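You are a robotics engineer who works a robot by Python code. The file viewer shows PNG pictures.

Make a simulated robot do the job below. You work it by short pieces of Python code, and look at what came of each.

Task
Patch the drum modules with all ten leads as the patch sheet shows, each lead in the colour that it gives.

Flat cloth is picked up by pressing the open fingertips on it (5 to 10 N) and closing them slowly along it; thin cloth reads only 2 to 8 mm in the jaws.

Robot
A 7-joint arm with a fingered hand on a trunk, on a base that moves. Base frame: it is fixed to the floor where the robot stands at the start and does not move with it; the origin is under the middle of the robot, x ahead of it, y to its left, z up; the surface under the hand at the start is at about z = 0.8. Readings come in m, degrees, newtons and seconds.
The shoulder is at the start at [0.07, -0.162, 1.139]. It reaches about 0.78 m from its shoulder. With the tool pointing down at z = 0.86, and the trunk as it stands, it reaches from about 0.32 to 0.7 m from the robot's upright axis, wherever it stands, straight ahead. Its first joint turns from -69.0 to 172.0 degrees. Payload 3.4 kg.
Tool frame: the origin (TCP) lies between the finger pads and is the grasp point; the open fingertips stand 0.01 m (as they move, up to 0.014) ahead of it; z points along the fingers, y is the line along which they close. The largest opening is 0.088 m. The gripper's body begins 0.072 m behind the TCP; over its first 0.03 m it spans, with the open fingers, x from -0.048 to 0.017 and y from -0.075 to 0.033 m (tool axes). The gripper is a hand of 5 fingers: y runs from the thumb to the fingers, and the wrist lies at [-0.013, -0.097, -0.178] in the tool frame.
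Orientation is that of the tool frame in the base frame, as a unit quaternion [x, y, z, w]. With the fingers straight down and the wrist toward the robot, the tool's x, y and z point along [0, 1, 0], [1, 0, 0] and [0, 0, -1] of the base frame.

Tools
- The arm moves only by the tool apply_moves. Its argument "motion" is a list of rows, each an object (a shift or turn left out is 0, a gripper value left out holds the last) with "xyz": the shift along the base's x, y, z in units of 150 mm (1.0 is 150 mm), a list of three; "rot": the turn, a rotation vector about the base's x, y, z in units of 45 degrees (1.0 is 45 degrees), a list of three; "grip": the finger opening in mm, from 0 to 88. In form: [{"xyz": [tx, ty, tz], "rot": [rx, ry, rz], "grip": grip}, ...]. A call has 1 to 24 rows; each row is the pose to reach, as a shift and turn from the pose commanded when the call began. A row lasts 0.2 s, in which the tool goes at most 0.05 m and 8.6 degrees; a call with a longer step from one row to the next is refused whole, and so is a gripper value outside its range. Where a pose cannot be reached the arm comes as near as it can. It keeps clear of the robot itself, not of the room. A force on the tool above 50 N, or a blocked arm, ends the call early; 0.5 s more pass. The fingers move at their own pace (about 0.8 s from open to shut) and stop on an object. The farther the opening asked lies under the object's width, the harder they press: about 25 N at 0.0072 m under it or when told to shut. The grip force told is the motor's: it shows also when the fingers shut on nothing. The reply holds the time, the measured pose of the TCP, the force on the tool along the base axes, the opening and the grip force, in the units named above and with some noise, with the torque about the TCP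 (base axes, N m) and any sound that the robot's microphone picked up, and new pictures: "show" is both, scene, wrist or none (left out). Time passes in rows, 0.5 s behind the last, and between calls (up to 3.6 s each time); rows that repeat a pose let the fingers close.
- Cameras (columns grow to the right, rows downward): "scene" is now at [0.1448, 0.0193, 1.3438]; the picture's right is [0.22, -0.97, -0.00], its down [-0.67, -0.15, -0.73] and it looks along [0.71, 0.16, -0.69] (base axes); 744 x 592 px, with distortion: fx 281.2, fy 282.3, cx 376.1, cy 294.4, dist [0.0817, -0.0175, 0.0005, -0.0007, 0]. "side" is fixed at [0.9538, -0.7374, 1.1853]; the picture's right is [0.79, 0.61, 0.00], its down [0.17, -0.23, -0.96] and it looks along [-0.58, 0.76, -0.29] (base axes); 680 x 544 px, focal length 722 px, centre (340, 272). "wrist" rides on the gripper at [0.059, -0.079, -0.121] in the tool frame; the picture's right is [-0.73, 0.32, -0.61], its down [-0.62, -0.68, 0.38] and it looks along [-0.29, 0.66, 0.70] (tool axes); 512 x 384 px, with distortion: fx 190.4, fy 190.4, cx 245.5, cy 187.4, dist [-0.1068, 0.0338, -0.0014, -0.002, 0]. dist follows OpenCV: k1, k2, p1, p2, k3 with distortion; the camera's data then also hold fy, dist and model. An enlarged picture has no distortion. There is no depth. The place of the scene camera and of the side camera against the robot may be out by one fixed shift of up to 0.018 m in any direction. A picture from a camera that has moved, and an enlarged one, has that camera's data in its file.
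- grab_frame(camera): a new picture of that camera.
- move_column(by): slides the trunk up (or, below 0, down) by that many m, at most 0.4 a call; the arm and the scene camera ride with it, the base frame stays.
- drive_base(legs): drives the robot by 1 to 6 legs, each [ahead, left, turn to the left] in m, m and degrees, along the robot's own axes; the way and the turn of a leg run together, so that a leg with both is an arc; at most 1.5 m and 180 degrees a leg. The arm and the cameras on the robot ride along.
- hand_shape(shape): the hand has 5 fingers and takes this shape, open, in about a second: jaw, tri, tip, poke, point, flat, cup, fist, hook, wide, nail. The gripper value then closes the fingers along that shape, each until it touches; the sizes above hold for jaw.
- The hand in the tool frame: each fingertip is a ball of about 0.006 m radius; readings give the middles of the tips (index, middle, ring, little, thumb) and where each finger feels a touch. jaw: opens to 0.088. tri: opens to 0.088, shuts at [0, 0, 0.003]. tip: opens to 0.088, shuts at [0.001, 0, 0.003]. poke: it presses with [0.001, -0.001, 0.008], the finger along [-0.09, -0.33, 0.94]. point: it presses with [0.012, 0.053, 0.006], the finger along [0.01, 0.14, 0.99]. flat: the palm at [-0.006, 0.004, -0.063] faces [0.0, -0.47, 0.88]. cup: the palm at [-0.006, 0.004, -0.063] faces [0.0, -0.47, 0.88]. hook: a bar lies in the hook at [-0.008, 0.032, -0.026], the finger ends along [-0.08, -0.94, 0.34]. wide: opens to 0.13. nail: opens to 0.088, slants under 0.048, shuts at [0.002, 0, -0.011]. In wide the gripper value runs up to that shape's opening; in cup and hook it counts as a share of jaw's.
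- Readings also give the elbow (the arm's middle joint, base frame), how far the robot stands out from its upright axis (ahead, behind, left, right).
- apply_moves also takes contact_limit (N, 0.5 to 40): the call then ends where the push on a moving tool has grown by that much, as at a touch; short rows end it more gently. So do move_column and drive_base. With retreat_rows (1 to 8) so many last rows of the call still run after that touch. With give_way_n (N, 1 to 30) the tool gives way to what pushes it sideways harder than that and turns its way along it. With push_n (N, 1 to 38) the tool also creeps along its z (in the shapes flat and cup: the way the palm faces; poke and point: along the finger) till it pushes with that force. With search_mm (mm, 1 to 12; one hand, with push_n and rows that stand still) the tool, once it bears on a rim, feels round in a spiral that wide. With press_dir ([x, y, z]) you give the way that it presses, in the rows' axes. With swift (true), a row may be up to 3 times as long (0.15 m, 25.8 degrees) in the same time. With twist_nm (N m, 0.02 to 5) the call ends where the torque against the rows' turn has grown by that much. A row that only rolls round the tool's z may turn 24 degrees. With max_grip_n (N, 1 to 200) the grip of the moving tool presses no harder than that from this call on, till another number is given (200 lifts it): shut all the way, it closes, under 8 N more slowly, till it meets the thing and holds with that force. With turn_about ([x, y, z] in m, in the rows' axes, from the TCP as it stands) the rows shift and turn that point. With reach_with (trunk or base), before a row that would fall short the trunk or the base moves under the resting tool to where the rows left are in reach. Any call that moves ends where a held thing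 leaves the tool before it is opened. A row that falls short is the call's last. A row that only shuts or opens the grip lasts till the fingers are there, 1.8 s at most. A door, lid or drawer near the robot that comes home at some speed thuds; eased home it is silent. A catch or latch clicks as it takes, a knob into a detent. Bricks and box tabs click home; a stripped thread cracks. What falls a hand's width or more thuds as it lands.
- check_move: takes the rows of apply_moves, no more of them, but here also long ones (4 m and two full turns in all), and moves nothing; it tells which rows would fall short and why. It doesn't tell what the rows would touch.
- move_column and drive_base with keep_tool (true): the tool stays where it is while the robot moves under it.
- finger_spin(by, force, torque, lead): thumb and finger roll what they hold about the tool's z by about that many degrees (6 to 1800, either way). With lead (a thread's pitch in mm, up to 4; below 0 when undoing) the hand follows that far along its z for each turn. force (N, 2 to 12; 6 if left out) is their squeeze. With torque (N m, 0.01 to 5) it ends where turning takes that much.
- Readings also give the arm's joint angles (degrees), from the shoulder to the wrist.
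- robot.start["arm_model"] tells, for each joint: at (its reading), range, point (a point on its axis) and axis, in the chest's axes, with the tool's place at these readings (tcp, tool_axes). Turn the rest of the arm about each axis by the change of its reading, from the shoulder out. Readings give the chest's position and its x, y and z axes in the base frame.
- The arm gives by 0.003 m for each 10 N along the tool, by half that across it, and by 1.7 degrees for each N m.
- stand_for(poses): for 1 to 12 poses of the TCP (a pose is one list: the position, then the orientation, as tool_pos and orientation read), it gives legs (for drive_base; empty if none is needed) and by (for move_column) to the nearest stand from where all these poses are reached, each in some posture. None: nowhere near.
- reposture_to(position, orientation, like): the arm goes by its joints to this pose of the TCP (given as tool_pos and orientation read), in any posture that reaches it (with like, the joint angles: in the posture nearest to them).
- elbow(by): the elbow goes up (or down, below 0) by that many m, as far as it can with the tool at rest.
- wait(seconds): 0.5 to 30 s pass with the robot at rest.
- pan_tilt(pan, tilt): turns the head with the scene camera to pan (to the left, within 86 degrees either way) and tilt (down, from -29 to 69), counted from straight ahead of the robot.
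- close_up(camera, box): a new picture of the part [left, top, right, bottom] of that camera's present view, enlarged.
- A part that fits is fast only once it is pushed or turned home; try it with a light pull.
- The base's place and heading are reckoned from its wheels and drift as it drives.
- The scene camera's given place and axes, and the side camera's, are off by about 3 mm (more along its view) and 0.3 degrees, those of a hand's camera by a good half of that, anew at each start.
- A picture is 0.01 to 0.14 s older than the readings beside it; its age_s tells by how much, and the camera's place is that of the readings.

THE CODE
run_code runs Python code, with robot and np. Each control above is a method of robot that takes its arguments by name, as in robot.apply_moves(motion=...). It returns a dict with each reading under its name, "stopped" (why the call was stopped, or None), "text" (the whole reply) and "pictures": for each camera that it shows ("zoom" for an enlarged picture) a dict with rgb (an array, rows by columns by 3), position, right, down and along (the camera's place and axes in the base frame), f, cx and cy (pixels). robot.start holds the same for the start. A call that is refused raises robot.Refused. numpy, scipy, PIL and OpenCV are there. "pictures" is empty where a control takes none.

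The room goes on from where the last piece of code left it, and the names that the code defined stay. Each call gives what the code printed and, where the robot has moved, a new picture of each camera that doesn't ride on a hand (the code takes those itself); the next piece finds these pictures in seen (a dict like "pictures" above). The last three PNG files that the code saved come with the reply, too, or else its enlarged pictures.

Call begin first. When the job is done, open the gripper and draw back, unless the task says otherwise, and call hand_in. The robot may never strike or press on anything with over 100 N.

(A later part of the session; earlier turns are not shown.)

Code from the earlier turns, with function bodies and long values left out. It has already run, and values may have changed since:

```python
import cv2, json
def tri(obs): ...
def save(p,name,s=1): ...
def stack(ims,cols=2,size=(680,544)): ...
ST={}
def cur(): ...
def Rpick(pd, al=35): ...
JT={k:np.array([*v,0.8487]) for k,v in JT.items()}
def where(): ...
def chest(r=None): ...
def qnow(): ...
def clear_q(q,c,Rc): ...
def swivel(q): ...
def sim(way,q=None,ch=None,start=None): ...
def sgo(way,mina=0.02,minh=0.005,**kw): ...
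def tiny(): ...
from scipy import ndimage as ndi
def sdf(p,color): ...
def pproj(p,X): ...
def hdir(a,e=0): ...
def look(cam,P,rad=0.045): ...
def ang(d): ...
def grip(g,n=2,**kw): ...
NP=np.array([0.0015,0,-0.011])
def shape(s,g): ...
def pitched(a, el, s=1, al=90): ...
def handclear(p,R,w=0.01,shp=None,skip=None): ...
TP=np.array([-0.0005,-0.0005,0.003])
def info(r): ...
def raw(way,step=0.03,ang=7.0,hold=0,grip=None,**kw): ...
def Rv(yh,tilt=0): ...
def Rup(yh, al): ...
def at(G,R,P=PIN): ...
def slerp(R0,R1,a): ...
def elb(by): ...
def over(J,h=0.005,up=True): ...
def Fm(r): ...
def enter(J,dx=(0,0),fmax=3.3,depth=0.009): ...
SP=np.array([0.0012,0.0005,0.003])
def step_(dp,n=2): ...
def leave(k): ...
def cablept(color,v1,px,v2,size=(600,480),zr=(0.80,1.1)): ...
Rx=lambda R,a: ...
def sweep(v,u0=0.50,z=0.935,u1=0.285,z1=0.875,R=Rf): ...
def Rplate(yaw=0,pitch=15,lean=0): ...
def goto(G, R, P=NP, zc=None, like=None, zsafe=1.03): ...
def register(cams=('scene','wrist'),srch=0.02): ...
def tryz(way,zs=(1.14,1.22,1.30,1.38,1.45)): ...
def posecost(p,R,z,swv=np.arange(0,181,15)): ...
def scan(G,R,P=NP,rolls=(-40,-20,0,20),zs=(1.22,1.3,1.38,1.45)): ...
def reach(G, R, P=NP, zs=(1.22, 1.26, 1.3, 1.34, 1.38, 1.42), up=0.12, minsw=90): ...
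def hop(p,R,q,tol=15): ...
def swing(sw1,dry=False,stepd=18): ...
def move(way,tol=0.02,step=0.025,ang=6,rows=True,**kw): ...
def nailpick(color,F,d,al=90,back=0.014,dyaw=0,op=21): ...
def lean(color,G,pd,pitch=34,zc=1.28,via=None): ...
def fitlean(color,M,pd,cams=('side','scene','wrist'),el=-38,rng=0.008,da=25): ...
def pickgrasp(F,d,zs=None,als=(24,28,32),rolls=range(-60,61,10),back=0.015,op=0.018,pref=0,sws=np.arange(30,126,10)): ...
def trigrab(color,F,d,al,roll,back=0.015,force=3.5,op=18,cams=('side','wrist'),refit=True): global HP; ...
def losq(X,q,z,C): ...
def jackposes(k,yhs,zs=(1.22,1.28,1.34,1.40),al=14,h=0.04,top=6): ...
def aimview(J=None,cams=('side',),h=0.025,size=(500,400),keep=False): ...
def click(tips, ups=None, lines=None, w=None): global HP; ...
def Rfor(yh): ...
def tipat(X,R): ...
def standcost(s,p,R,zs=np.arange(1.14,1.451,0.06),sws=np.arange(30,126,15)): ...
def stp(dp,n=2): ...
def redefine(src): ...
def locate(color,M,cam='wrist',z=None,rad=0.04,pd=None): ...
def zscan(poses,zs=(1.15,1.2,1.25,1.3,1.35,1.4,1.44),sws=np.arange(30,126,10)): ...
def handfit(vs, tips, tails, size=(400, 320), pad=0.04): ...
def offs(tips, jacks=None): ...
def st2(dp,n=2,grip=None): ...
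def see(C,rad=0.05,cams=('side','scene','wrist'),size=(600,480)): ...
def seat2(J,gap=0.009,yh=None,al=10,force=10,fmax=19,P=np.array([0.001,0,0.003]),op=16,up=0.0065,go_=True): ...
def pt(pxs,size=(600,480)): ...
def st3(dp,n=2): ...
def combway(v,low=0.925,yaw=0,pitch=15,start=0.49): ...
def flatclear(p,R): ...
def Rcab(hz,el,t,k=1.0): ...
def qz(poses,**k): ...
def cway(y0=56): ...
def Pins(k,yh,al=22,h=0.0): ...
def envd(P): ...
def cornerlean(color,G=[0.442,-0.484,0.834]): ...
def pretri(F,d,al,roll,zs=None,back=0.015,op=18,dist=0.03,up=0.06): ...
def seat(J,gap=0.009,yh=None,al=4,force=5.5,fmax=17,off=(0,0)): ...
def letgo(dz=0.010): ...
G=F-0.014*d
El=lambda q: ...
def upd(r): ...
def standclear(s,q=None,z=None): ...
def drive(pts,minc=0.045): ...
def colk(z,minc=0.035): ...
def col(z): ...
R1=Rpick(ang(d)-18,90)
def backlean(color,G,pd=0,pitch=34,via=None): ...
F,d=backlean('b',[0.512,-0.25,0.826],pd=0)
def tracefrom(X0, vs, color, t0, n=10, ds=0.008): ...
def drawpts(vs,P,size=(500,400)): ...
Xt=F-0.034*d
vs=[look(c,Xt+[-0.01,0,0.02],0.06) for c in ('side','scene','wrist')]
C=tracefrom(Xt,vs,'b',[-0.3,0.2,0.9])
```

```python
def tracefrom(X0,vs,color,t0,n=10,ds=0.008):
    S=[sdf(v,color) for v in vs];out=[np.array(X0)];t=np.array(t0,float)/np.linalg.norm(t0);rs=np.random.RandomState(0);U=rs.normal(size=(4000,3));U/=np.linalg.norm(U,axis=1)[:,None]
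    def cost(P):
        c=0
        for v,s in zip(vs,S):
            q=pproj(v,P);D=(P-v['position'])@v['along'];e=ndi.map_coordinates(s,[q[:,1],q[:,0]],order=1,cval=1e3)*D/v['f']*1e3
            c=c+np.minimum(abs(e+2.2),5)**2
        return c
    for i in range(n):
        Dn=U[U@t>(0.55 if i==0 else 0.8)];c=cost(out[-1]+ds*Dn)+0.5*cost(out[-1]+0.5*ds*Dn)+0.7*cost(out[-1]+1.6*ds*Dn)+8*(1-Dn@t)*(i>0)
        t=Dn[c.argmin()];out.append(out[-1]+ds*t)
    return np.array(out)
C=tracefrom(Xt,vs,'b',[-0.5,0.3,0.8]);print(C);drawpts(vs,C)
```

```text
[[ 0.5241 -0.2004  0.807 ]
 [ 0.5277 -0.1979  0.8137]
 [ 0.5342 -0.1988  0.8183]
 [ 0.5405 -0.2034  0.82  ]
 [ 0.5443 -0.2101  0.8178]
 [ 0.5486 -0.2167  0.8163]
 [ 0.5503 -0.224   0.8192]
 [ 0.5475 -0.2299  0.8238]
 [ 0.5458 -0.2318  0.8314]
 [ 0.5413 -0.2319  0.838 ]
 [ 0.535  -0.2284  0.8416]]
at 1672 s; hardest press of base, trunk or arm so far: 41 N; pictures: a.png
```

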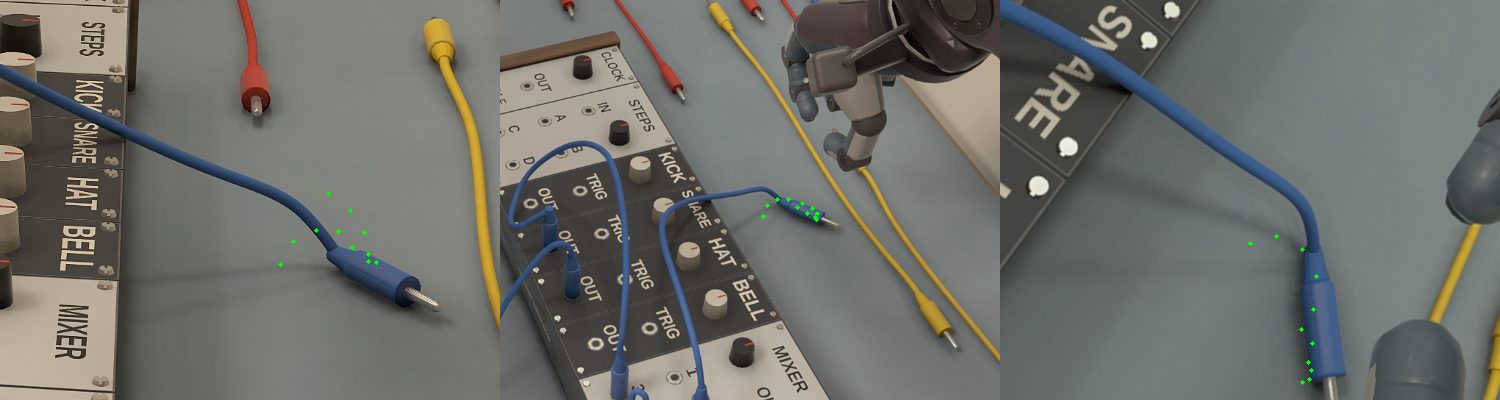

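```python
F,d,e,v=locate('b',F-0.012*d+[0.012,0,0.002],'wrist',z=0.807,pd=-52)
Xt=F-0.034*d;Xt[2]=0.807
C=tracefrom(Xt,vs,'b',[-0.5,0.3,0.8]);print(C);drawpts(vs,C)
```

```text
plug mid [ 0.5642 -0.198   0.807 ] ang -53.1 err 0.45
[[ 0.551  -0.1804  0.807 ]
 [ 0.5431 -0.1815  0.808 ]
 [ 0.5376 -0.1861  0.8115]
 [ 0.5339 -0.1905  0.8171]
 [ 0.5286 -0.1922  0.8228]
 [ 0.5218 -0.1934  0.8269]
 [ 0.5151 -0.196   0.8304]
 [ 0.5084 -0.1988  0.8339]
 [ 0.5018 -0.2016  0.8373]
 [ 0.4951 -0.2041  0.8408]
 [ 0.4884 -0.2067  0.8444]]
at 1676 s; hardest press of base, trunk or arm so far: 41 N; pictures: a.png
```

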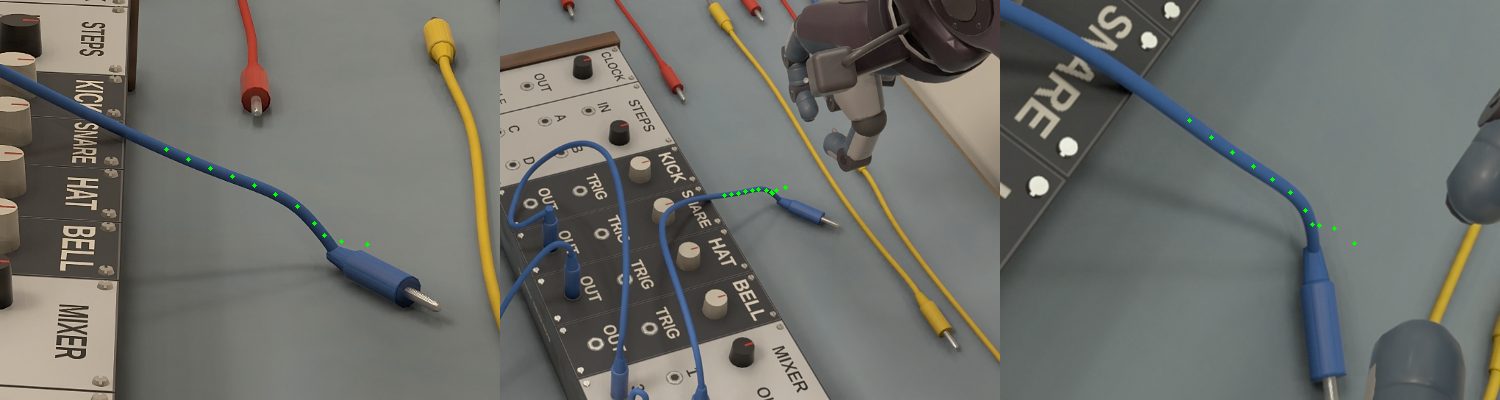

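```python
r=upd(robot.wait(seconds=8))
F,d,e,v=locate('b',np.array([0.57,-0.19,0.807]),'scene',z=0.807,pd=-52)
Xt=F-0.034*d;Xt[2]=0.807
vs=[look(c,Xt+[-0.01,0,0.02],0.06) for c in ('side','scene','wrist')]
C=tracefrom(Xt,vs,'b',[-0.5,0.1,0.8]);print(C);drawpts(vs,C)
```

```text
plug mid [ 0.5748 -0.1899  0.807 ] ang -61.7 err 0.30
[[ 0.5644 -0.1706  0.807 ]
 [ 0.563  -0.1765  0.8121]
 [ 0.5611 -0.1827  0.8168]
 [ 0.5589 -0.1888  0.8216]
 [ 0.5573 -0.1954  0.8258]
 [ 0.5558 -0.2017  0.8305]
 [ 0.5557 -0.2092  0.8332]
 [ 0.5549 -0.217   0.835 ]
 [ 0.5539 -0.2242  0.8382]
 [ 0.553  -0.2314  0.8416]
 [ 0.5506 -0.2377  0.8459]]
at 1687 s; hardest press of base, trunk or arm so far: 41 N; pictures: scene, side, a.png
```

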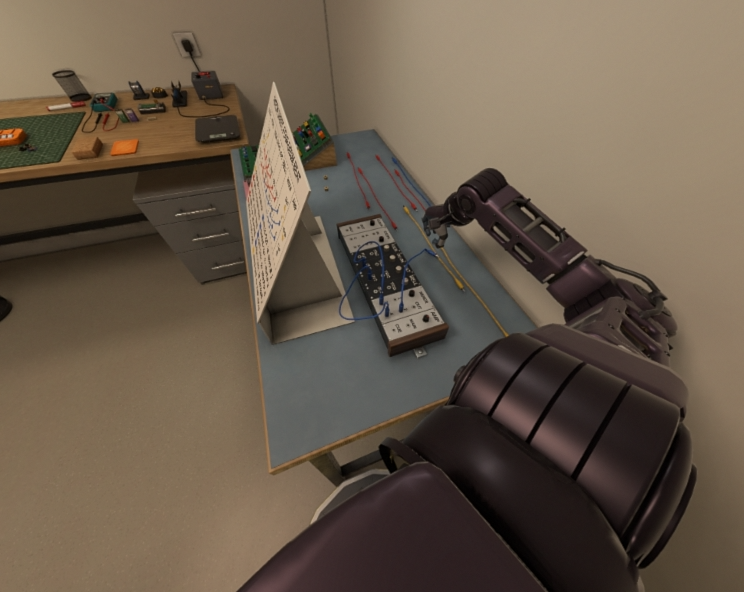

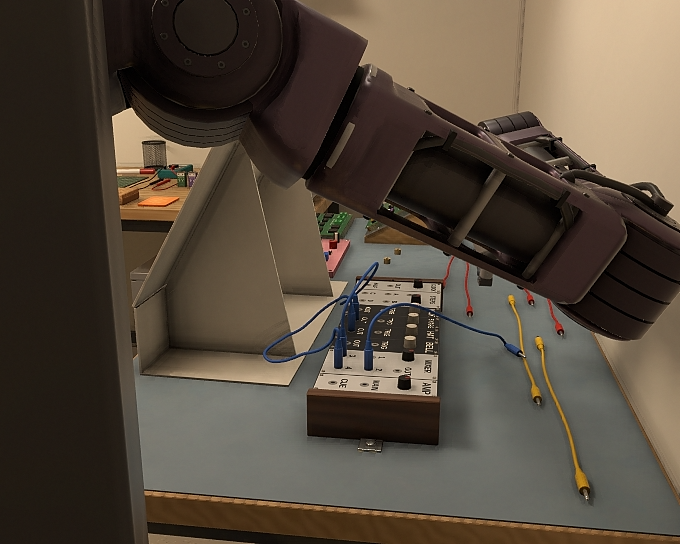

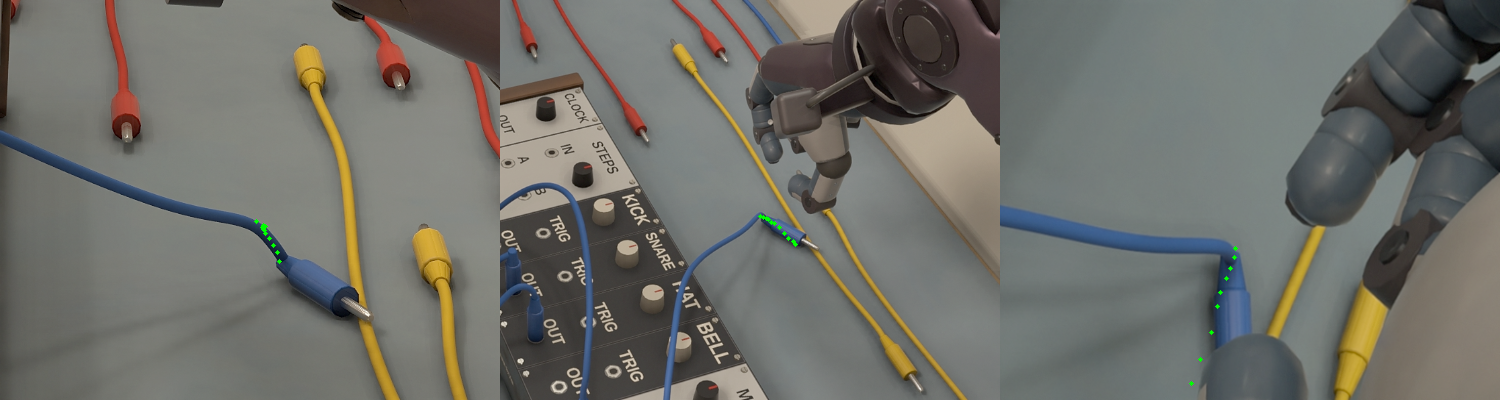

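```python
ST['vs']=vs
K,res=pt([(252,223),(760,217),(1228,248)],size=(500,400));print(K,res,Xt)
C=tracefrom(K,vs,'b',[-0.8,-0.5,0.3]);print(C);drawpts(vs,C)
```

```text
[ 0.5541 -0.1851  0.8245] [0.4 1.4 1.2] [ 0.5644 -0.1706  0.807 ]
[[ 0.5541 -0.1851  0.8245]
 [ 0.548  -0.1894  0.8275]
 [ 0.5425 -0.1943  0.8305]
 [ 0.537  -0.1995  0.8331]
 [ 0.5315 -0.2044  0.8362]
 [ 0.5254 -0.2087  0.8392]
 [ 0.5199 -0.2132  0.8428]
 [ 0.5138 -0.2175  0.8458]
 [ 0.5082 -0.2219  0.8493]
 [ 0.5025 -0.2262  0.853 ]
 [ 0.4996 -0.2315  0.8583]]
at 1687 s; hardest press of base, trunk or arm so far: 41 N; pictures: a.png
```

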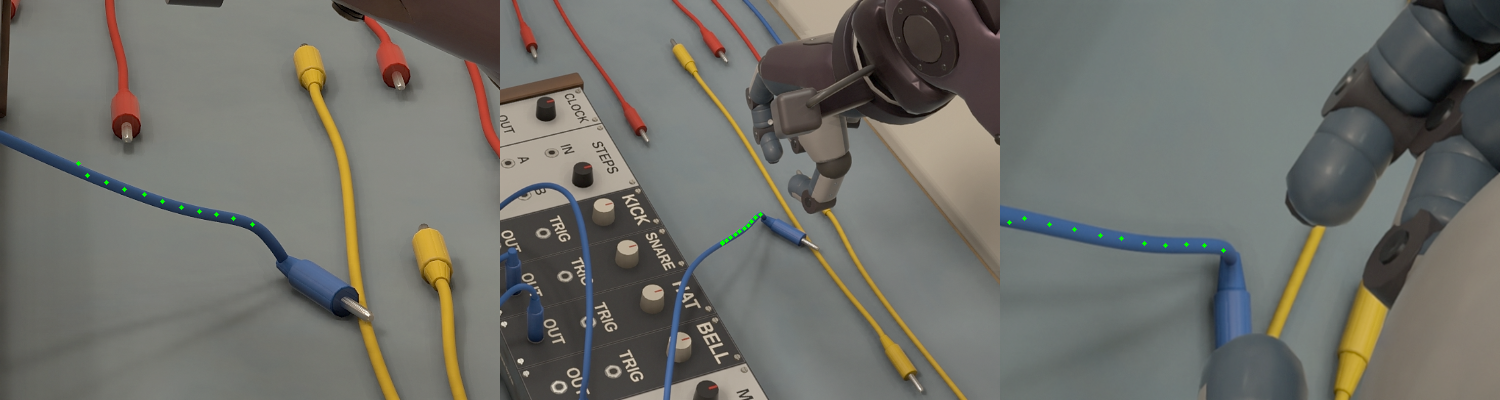

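```python
Gc=K*0.85+Xt*0.15
for yh in (110,120,135):
    for al in (0,-10):
        R=Rup(yh,al);print(yh,al,handclear(*at(Gc,R,TP),0.016,'tri')[:2],qz([at(Gc+[0,0,0.08],R,TP),at(Gc,R,TP)],zs=(1.1,1.15,1.2,1.25)))
```

```text
110 0 [(12.8, 'mat', [0, -14, 3]), (53.7, 'case', [7, 26, -24])] (-0.14, 1.25, 60, [14, 59, 2, 58, 73, -56, -32], 'marg', 24, 'arm', 0.066)
110 -10 [(12.2, 'mat', [7, 14, 3]), (48.6, 'case', [7, 26, -34])] (-0.21, 1.25, 70, [8, 63, -2, 69, 65, -48, -20], 'marg', 32, 'arm', 0.079)
120 0 [(12.8, 'mat', [0, -14, 3]), (45.3, 'wall', [-13, -97, -178])] (0.38, 1.2, 80, [24, 72, -22, 58, 98, -54, -41], 'marg', 26, 'arm', 0.051)
120 -10 [(12.2, 'mat', [7, 14, 3]), (45.5, 'case', [7, 26, -34])] (-0.19, 1.25, 70, [10, 63, -4, 64, 76, -49, -38], 'marg', 31, 'arm', 0.076)
135 0 [(12.8, 'mat', [0, -14, 3]), (27.3, 'wall', [-13, -97, -178])] (1.84, 1.15, 100, [76, 78, -88, 49, 129, -59, -65], 'marg', 21, 'arm', 0.035)
135 -10 [(12.2, 'mat', [7, 14, 3]), (42.2, 'case', [7, 26, -30])] (0.2, 1.25, 60, [18, 59, 0, 54, 83, -60, -65], 'marg', 18, 'arm', 0.058)
at 1687 s; hardest press of base, trunk or arm so far: 41 N; pictures: none, as the robot has not moved
```

```python
R=Rup(122,-5);shape('tri',18)
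move([at([0.53,-0.2,0.93],Rup(100,0),TP)]);colk(1.24)
move([at(Gc+[0,0,0.06],R,TP)]);print(sim([at(Gc,R,TP)]))
r=sgo([at(Gc,R,TP)],step=0.008,hold=2,contact_limit=2)
see(Gc,0.04)
```

```text
t=1691 tcp [ 0.5296 -0.199   0.933 ] F [0.2 0.1 0.7] w 0.0170 g 0.1 elb [ 0.586 -0.552  1.074] q [1, 69, 12, 85, 66, -63, 3] 
t=1694 tcp [ 0.5543 -0.1825  0.8857] F [0.1 0.  0.1] w 0.0170 g 0.0 elb [ 0.542 -0.523  1.095] q [16, 59, 0, 55, 78, -57, -49] 
{'q': array([ 22.,  52.,  -2.,  40.,  79., -52., -62.]), 'arm': 0.048, 'hand': 0.055, 'marg': 26, 'err': 0.0, 'jump': 6, 'sw': 55}
t=1697 tcp [ 0.5541 -0.1819  0.8253] F [-0.4 -1.4 -0. ] w 0.0170 g 0.0 elb [ 0.516 -0.506  1.074] q [22, 52, -1, 41, 78, -53, -62]
at 1697 s; hardest press of base, trunk or arm so far: 41 N; pictures: scene, side, a.png
```

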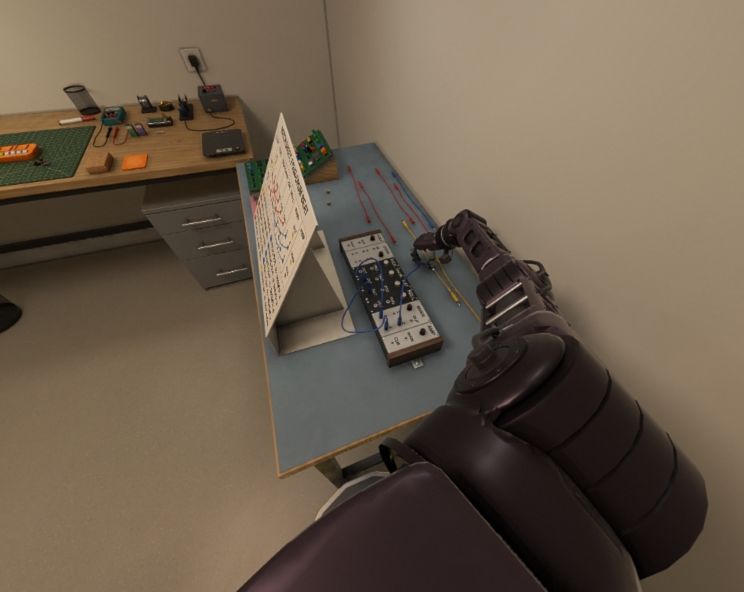

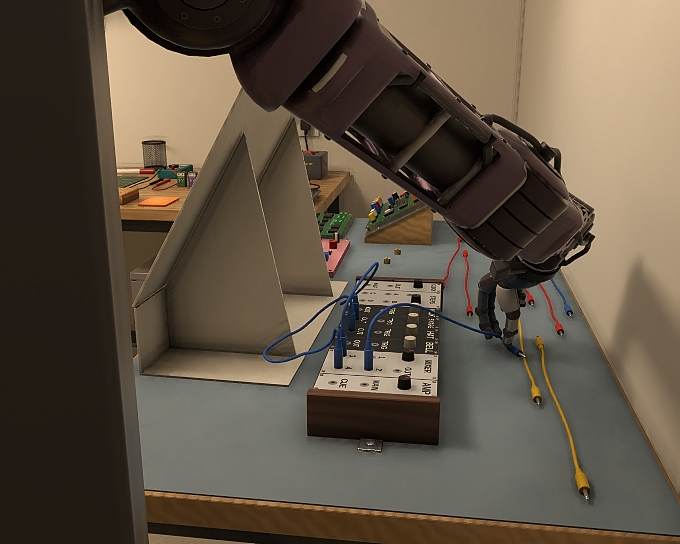

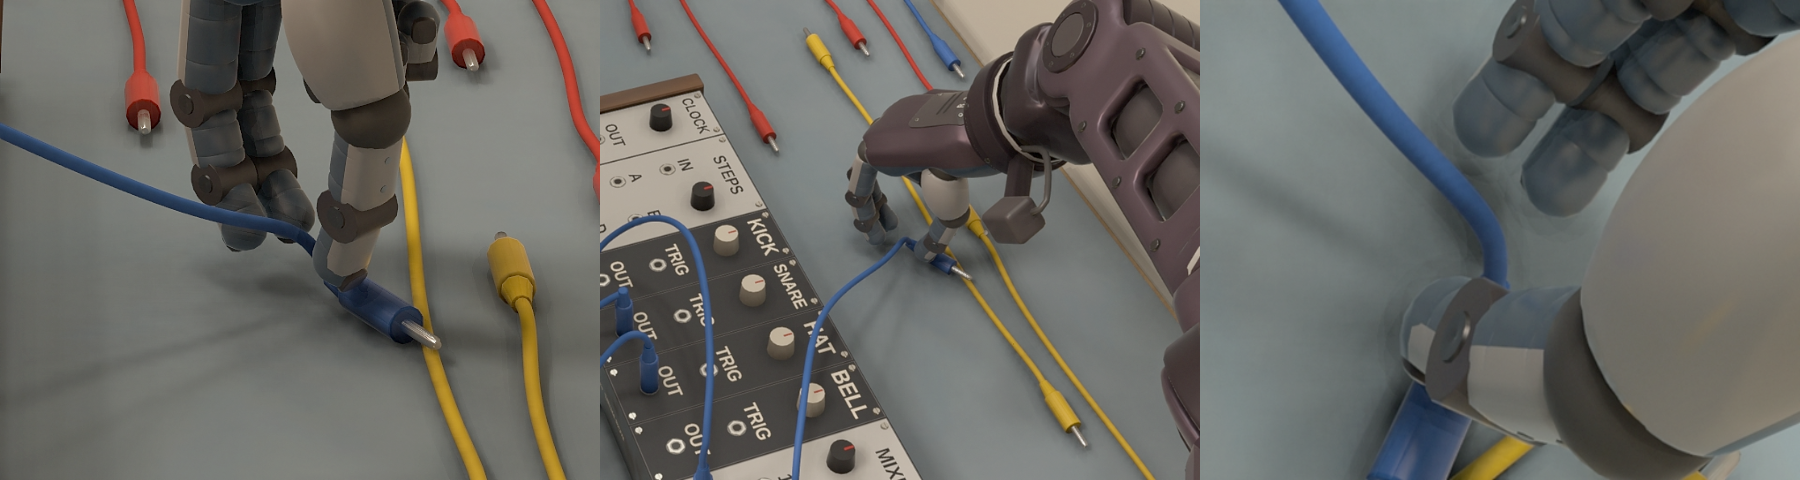

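```python
p,R=ST['cmd'];raw([(p-[0,0,0.0015],R)],hold=1)
r=grip(0,8,max_grip_n=4);info(r)
p,R=ST['cmd'];way=[(p+[-0.002,0,0.03],R),at([0.54,-0.2,0.90],Rup(118,8),TP)];print(sim(way))
r=sgo(way,step=0.01,hold=3,mina=0.02);info(r)
see([0.545,-0.195,0.865],0.06)
```

```text
w 0.0000 g 3.4 F [0.1 0.  0.3] tips [[8.1, 1.3, 3.5], [-7.0, 3.0, 4.8], [-0.5, -6.0, 4.3]] touch [None, None, None]  
{'q': array([ 17.,  59.,   3.,  54.,  84., -65., -42.]), 'arm': 0.034, 'hand': 0.06, 'marg': 16, 'err': 0.0, 'jump': 10, 'sw': 58}
t=1703 tcp [ 0.5398 -0.1977  0.9043] F [-0.3  1.5 -0.4] w 0.0000 g 3.9 elb [ 0.546 -0.518  1.1  ] q [17, 59, 3, 54, 84, -66, -42] 
w 0.0000 g 3.9 F [-0.3  1.5 -0.4] tips [[8.1, 1.3, 3.5], [-7.0, 3.0, 4.8], [-0.5, -6.0, 4.3]] touch [None, None, None]
at 1703 s; hardest press of base, trunk or arm so far: 41 N; pictures: scene, side, a.png
```

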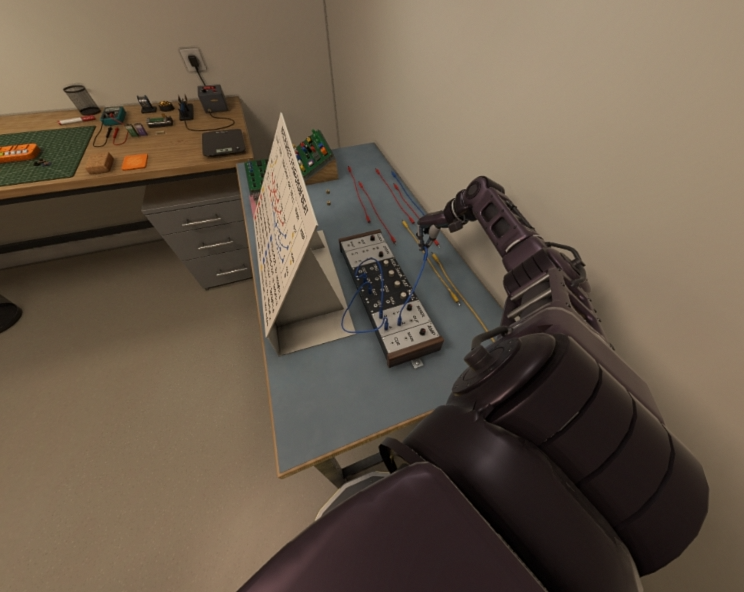

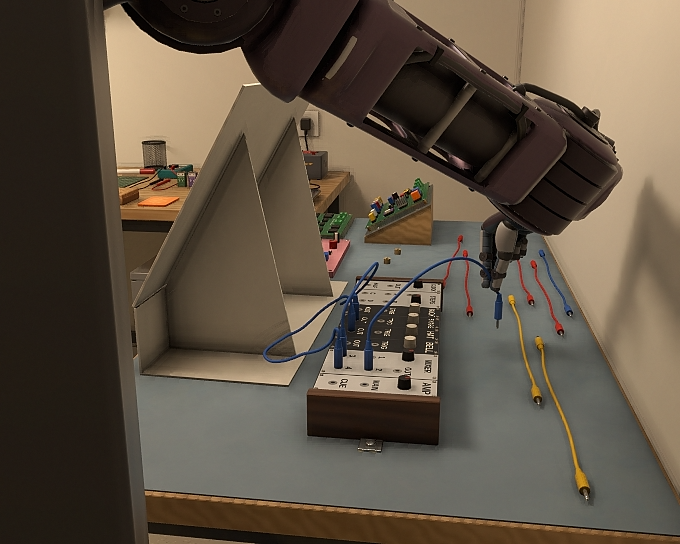

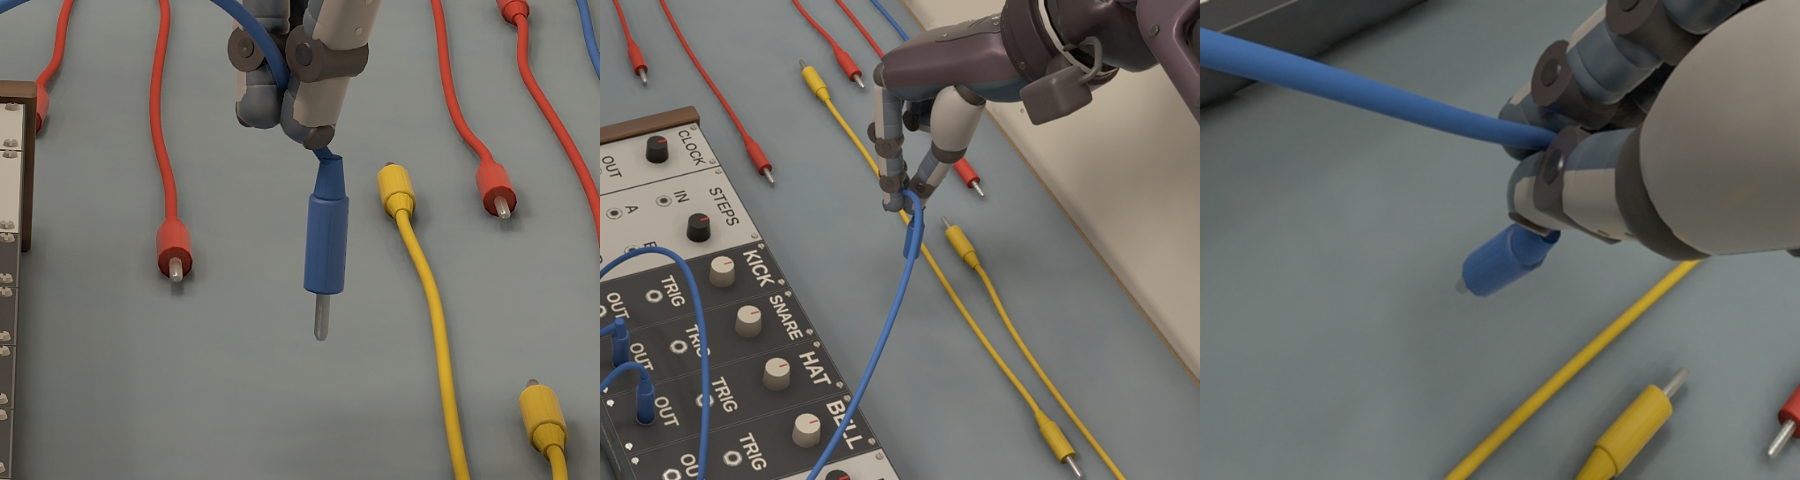

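```python
Xa,res=pt([(331,157),None,(1548,238)]);Xb,res2=pt([(320,340),None,(1461,288)]);p,R=cur();BT=(Xa-p)@R
print(Xa,Xb,res,res2,np.linalg.norm(Xa-Xb),BT*1e3)
J=JT['B_O']
def hang(X,R): return (np.array(X,float)+[0,0,0.048]-R@BT,R)
for yh,al in ((110,25),(120,25),(100,25),(110,15)):
    R=Rup(yh,al);print(yh,al,handclear(*hang(J-[0,0,0.01],R),0.005,'tri')[:2],qz([hang(J+[0.09,0.02,0.035],R),hang(J,R)],zs=(1.24,1.3,1.36)))
```

```text
[ 0.5501 -0.201   0.8888] [ 0.5502 -0.1992  0.8404] [0. 0.] [0.3 0.3] 0.04846480984320035 [-9.7429 -7.6579 14.2678]
110 25 [(18.2, 'H_O', [-8, 15, -2]), (29.7, 'M3', [0, -10, 3])] (-0.25, 1.36, 70, [-6, 53, 5, 72, 95, -51, -26], 'marg', 29, 'arm', 0.087)
120 25 [(19.3, 'H_O', [-8, 15, -2]), (29.3, 'M3', [0, -10, 3])] (-0.24, 1.36, 90, [5, 64, -21, 64, 120, -48, -44], 'marg', 33, 'arm', 0.076)
100 25 [(18.1, 'H_O', [-8, 13, -1]), (30.3, 'M3', [0, -10, 3])] (-0.24, 1.36, 70, [-12, 52, 9, 79, 86, -45, -10], 'marg', 36, 'arm', 0.083)
110 15 [(19.6, 'H_O', [-8, 13, -1]), (28.8, 'M3', [0, -10, 3])] (-0.24, 1.36, 70, [-10, 53, 7, 82, 78, -47, -15], 'marg', 33, 'arm', 0.083)
at 1703 s; hardest press of base, trunk or arm so far: 41 N; pictures: none, as the robot has not moved
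```

```python
R=Rup(115,25)
move([hang([0.51,-0.22,0.885],Rup(115,15))],step=0.015);colk(1.32)
way=[hang([0.46,-0.27,0.885],R),hang([0.41,-0.293,0.875],R),hang(J+[0.002,0,0.014],R)];print(sim(way))
move(way,step=0.012);r=upd(robot.wait(seconds=1.0))
def hview(J,cams=('side','scene','wrist'),h=0.025,size=(500,400),up=0.012):
    p,R=cur();X=p+R@BT-[0,0,0.048];ST['av']=[];C=J+[0,0,up]
    for c in cams:
        v=look(c,C,h*1.15);c0=pproj(v,C[None])[0];D=(C-v['position'])@v['along'];s=size[0]/(2*h*v['f']/D)
        A=np.array([[s,0,size[0]/2-s*c0[0]],[0,s,size[1]/2-s*c0[1]]]);im=cv2.warpAffine((255*(v['rgb']/255.)**0.7).astype('u1'),A,size,flags=cv2.INTER_CUBIC)
        for Y,cl in((X,(255,0,255)),(J,(0,255,255))):
            uv=A@[*pproj(v,Y[None])[0],1];cv2.circle(im,tuple(int(round(t*8)) for t in uv),14,cl,-1,cv2.LINE_AA,3);print(c,uv.round(0).astype(int),end=' ')
        print();ST['av'].append((v,A,im))
    save(np.hstack([a[2] for a in ST['av']]),'a.png')
hview(J)
```

```text
t=1704 tcp [ 0.5013 -0.2168  0.9494] F [0.8 0.3 0.2] w 0.0000 g 4.4 elb [ 0.567 -0.541  1.109] q [8, 63, 9, 70, 86, -68, -24] 
{'q': array([ -7.,  49.,   4.,  90.,  79., -53.,  -8.]), 'arm': 0.064, 'hand': 0.096, 'marg': 19, 'err': 0.0, 'jump': 7, 'sw': 63}
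t=1711 tcp [ 0.3628 -0.2911  0.9276] F [-0.8 -0.3 -1.1] w 0.0000 g 3.6 elb [ 0.543 -0.595  1.116] q [-7, 48, 6, 90, 79, -54, -9] 
side [287 185] side [250 312] 
scene [284 179] scene [250 265] 
wrist [278 222] wrist [233 238]
at 1712 s; hardest press of base, trunk or arm so far: 41 N; pictures: scene, side, a.png
```

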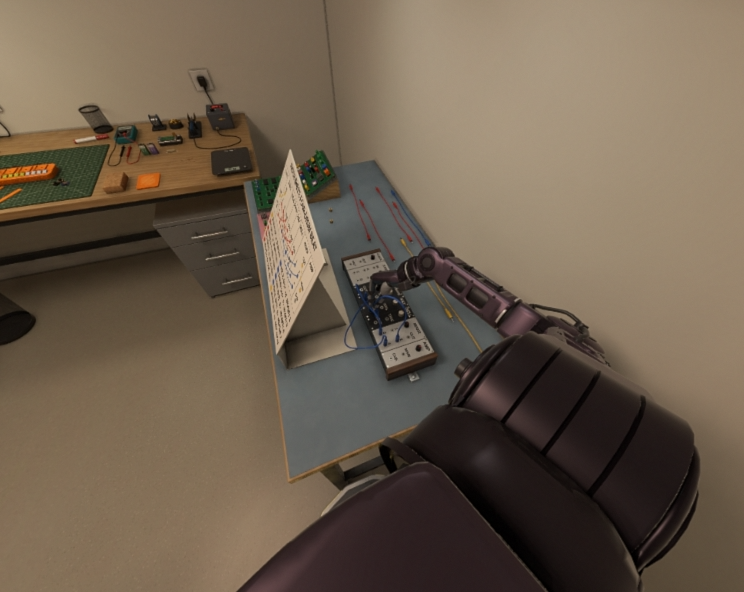

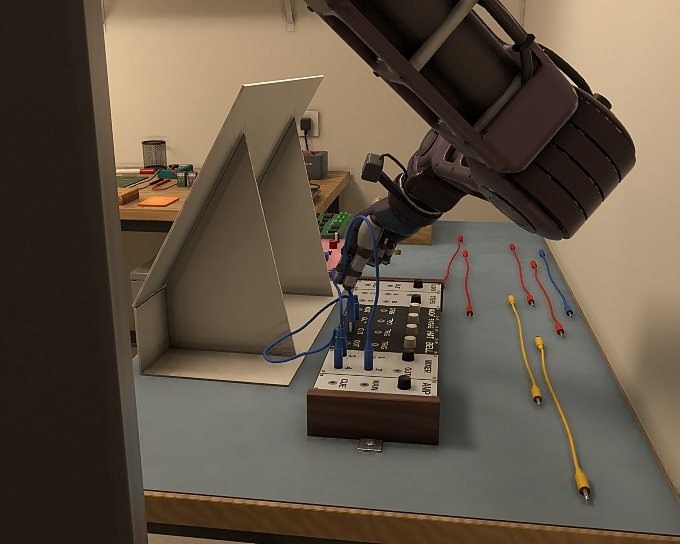

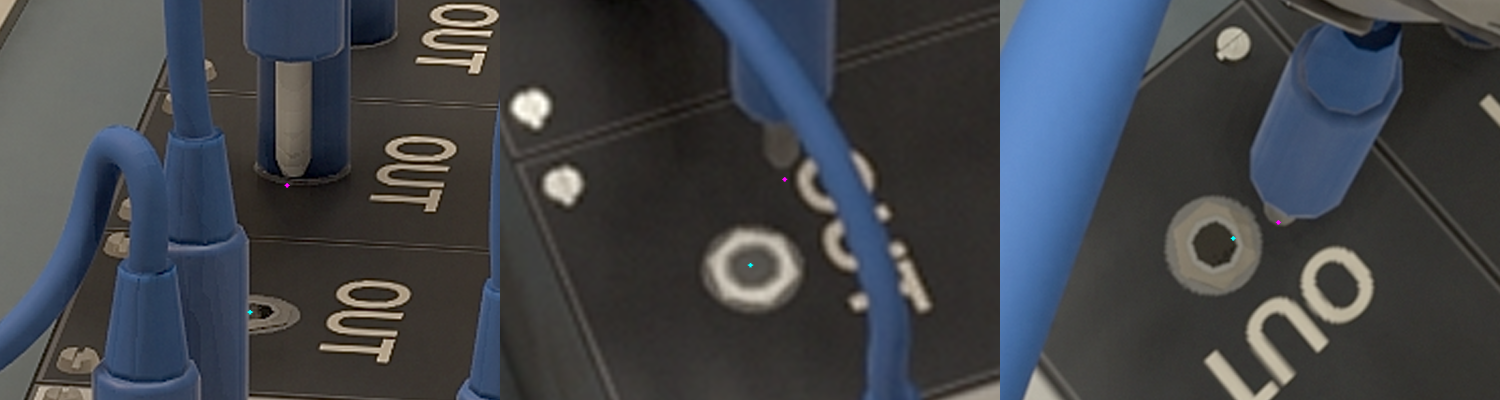

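```python
def off3(tips,jacks=None):
    # tip minus jack; each view is shifted so that its jack pixel falls on the known jack
    obs=[]
    for i,((v,A,im),q) in enumerate(zip(ST['av'],tips)):
        if q is None: continue
        un=lambda q:np.linalg.solve(A[:,:2],np.array(q,float)-A[:,2]);uv=un(q)
        if jacks and jacks[i] is not None: uv=uv-un(jacks[i])+pproj(v,J[None])[0]
        obs.append((v,uv))
    X,res=tri(obs);print('tip - jack',((X-J)*1e3).round(1),(np.array(res)*1e3).round(1));return X-J
def shift(dp,step=0.003,hold=3):
    p,R=ST['cmd'];return raw([(p+np.array(dp),R)],step=step,hold=hold)
e=off3([(293,178),(281,167),(277,222)],[(252,314),(252,268),(214,243)])
shift([-e[0],-e[1],0.004-e[2]]);hview(J,up=0.006)
```

```text
tip - jack [ 4.   1.8 14. ] [0.2 0.3 0.5]
side [236 230] side [250 256] 
scene [246 232] scene [250 232] 
wrist [225 212] wrist [240 219]
at 1713 s; hardest press of base, trunk or arm so far: 41 N; pictures: scene, side, a.png
```

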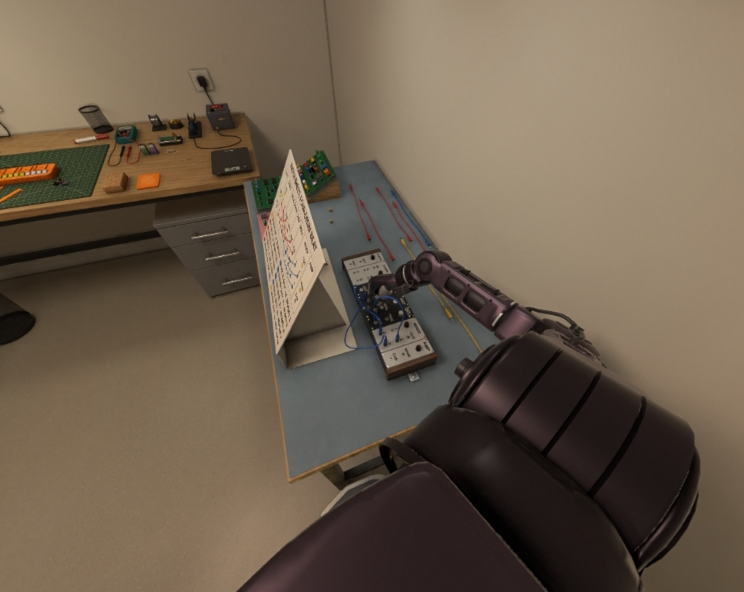

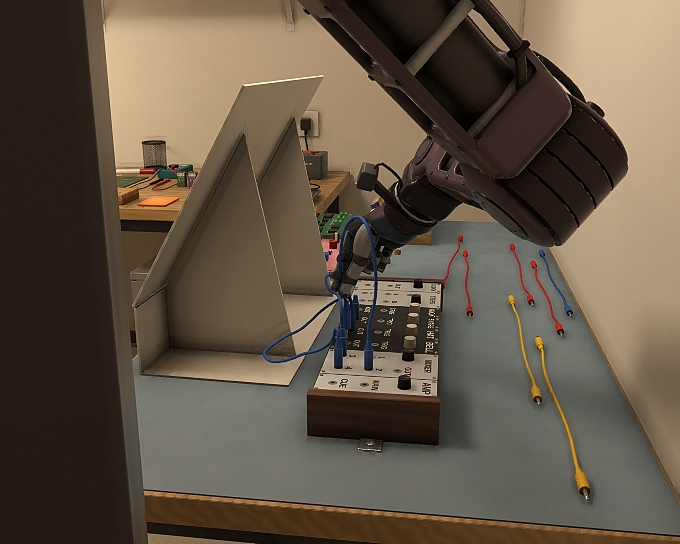

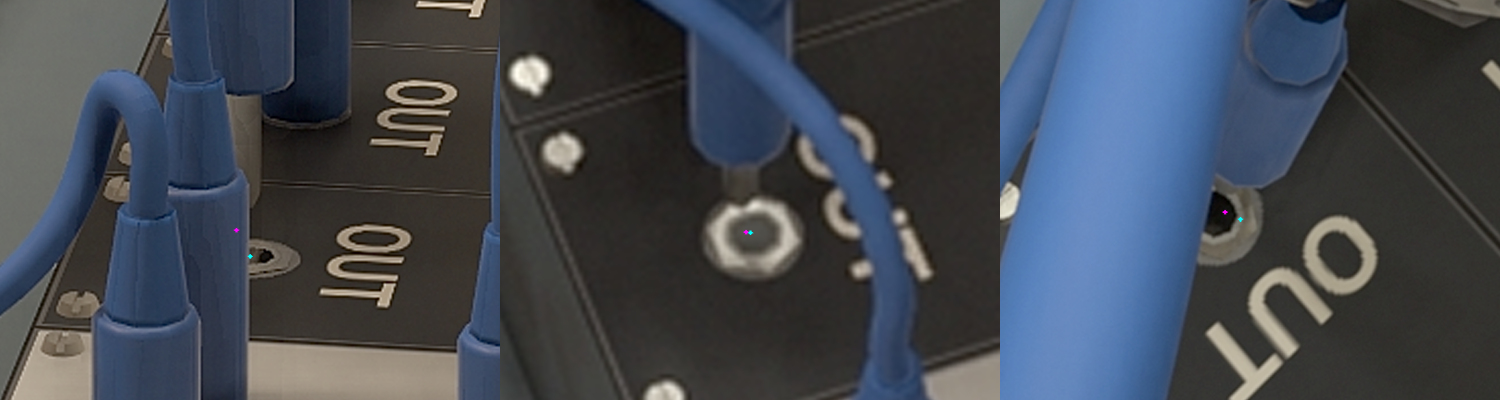

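```python
e=off3([(243,211),(241,208),None],[(252,258),(252,235),None])
shift([-e[0],-e[1],0.001-e[2]],step=0.0015)
for i in range(4): r=shift([0,0,-0.0017],step=0.0009,hold=1);print(Fm(r).round(1),end=' ')
hview(J,up=0.014,h=0.035)
```

```text
tip - jack [-1.   0.5  4.8] [0. 0.]
[ 0.2  0.1 -0.2] [-0.2 -0.3  0.7] [0.2 0.7 1.3] [ 0.  -0.5  1.4] side [239 340] side [250 293] 
scene [249 294] scene [250 254] 
wrist [207 253] wrist [233 233]
at 1718 s; hardest press of base, trunk or arm so far: 41 N; pictures: scene, side, a.png
```

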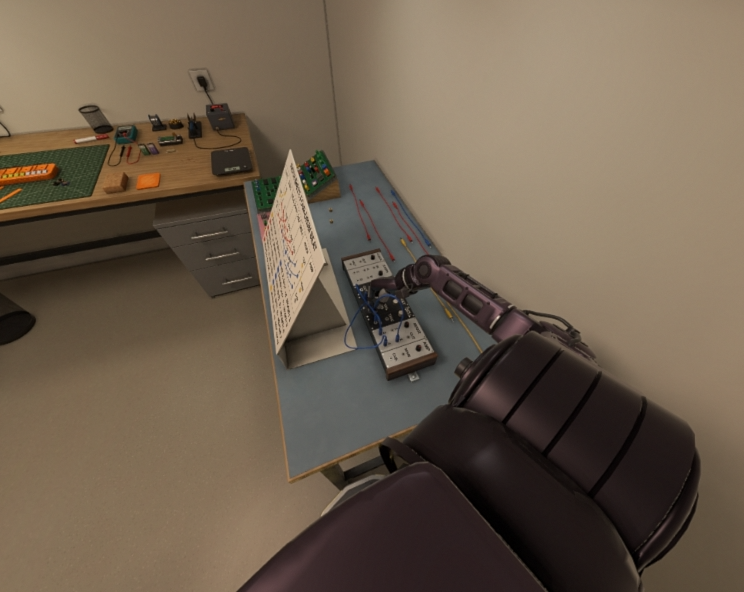

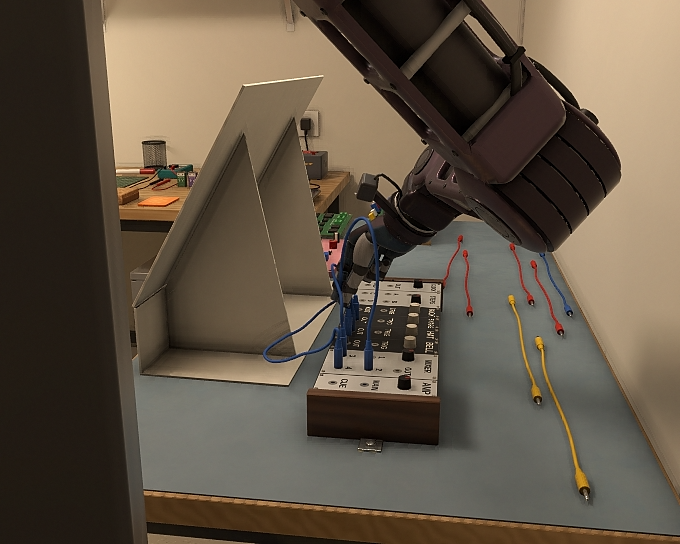

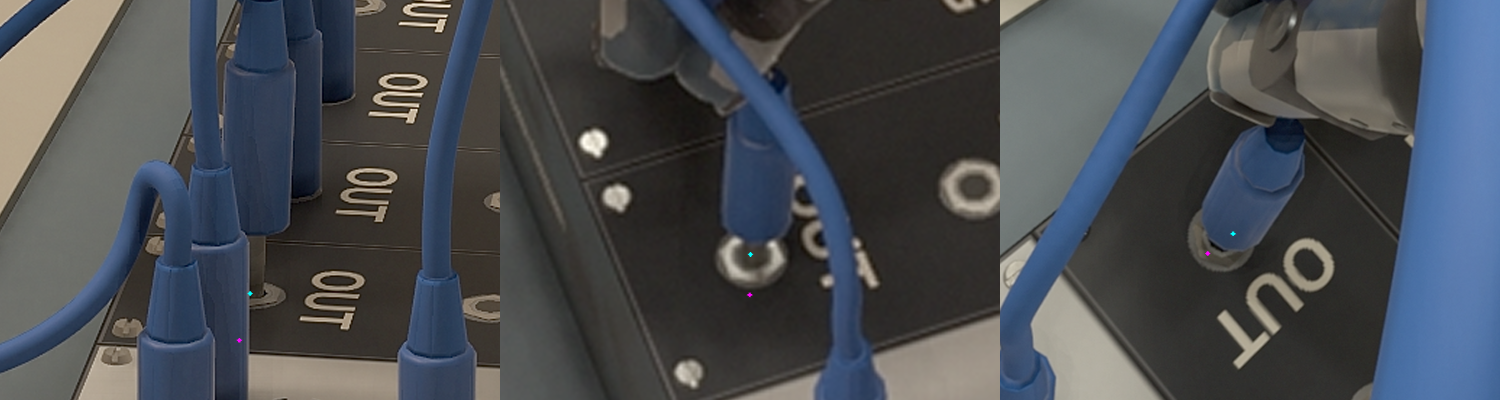

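```python
for i in range(3): r=shift([-0.0007,0.0003,-0.0013],step=0.0009,hold=2);print(Fm(r).round(1),end=' ')
hview(J,up=0.024,h=0.04)
```

```text
[0.2 0.1 1. ] [0.1 0.1 1. ] [0.2 0.1 1. ] side [224 406] side [249 340] 
scene [233 334] scene [250 281] 
wrist [190 261] wrist [224 249]
at 1721 s; hardest press of base, trunk or arm so far: 41 N; pictures: scene, side, a.png
```

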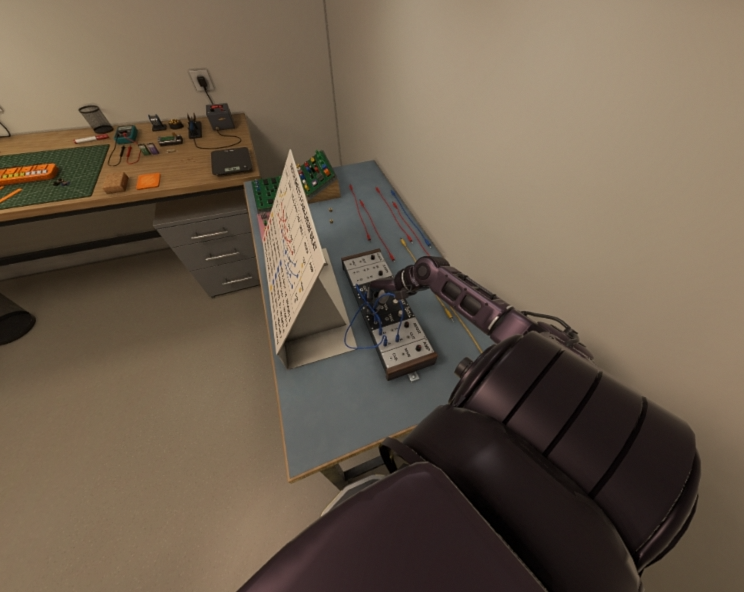

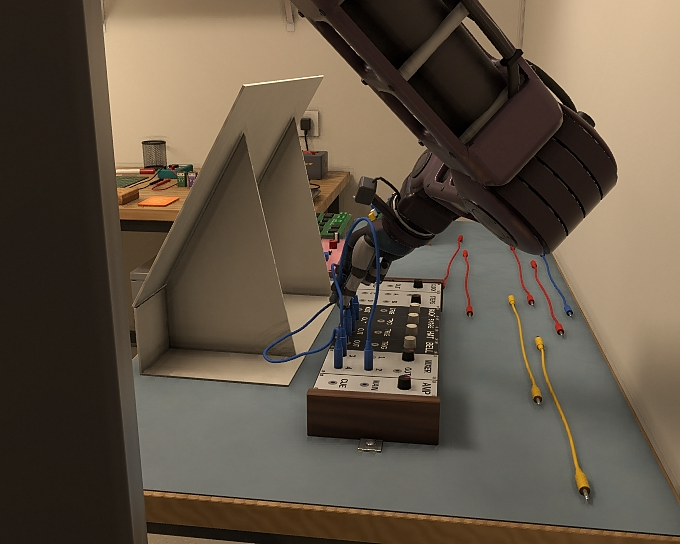

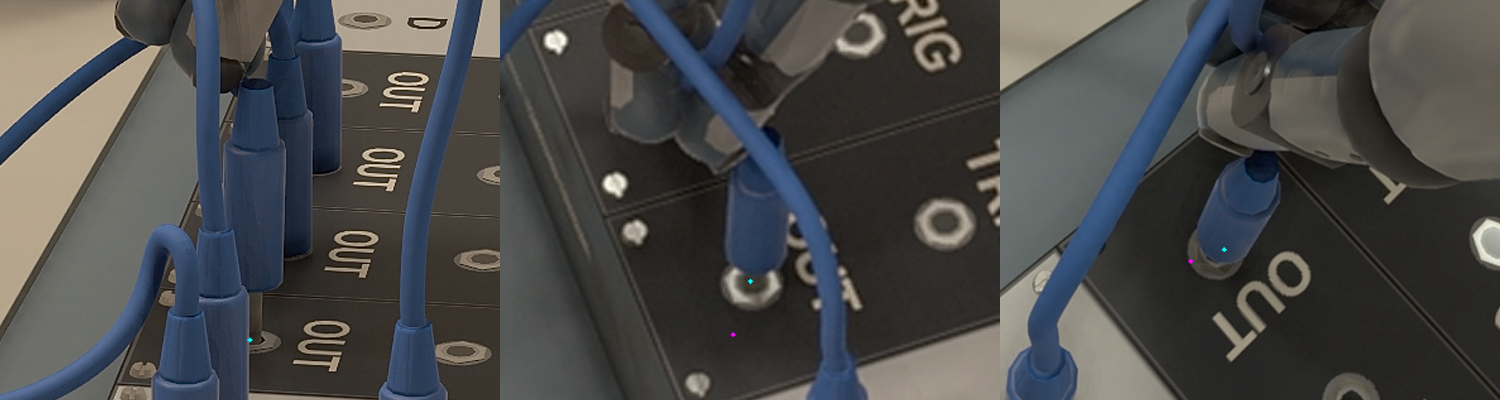

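```python
shift([0.001,-0.001,0.002])
for w in (4,9,15): r=grip(w,3)
R=Rup(112,8);r=raw([(J+[0,0,0.056]-R@SP,R)],step=0.003,ang=2.5,hold=2);info(r)
hview(J,up=0.03,h=0.045)
```

```text
w 0.0150 g 0.0 F [-0.6  0.6  0.2] tips [[7.2, 12.8, 3.6], [-7.1, 13.1, 2.8], [0.0, -14.0, 2.6]] touch [None, None, None]  
side [316 392] side [249 355] 
scene [321 301] scene [250 290] 
wrist [205 311] wrist [190 243]
at 1727 s; hardest press of base, trunk or arm so far: 41 N; pictures: scene, side, a.png
```

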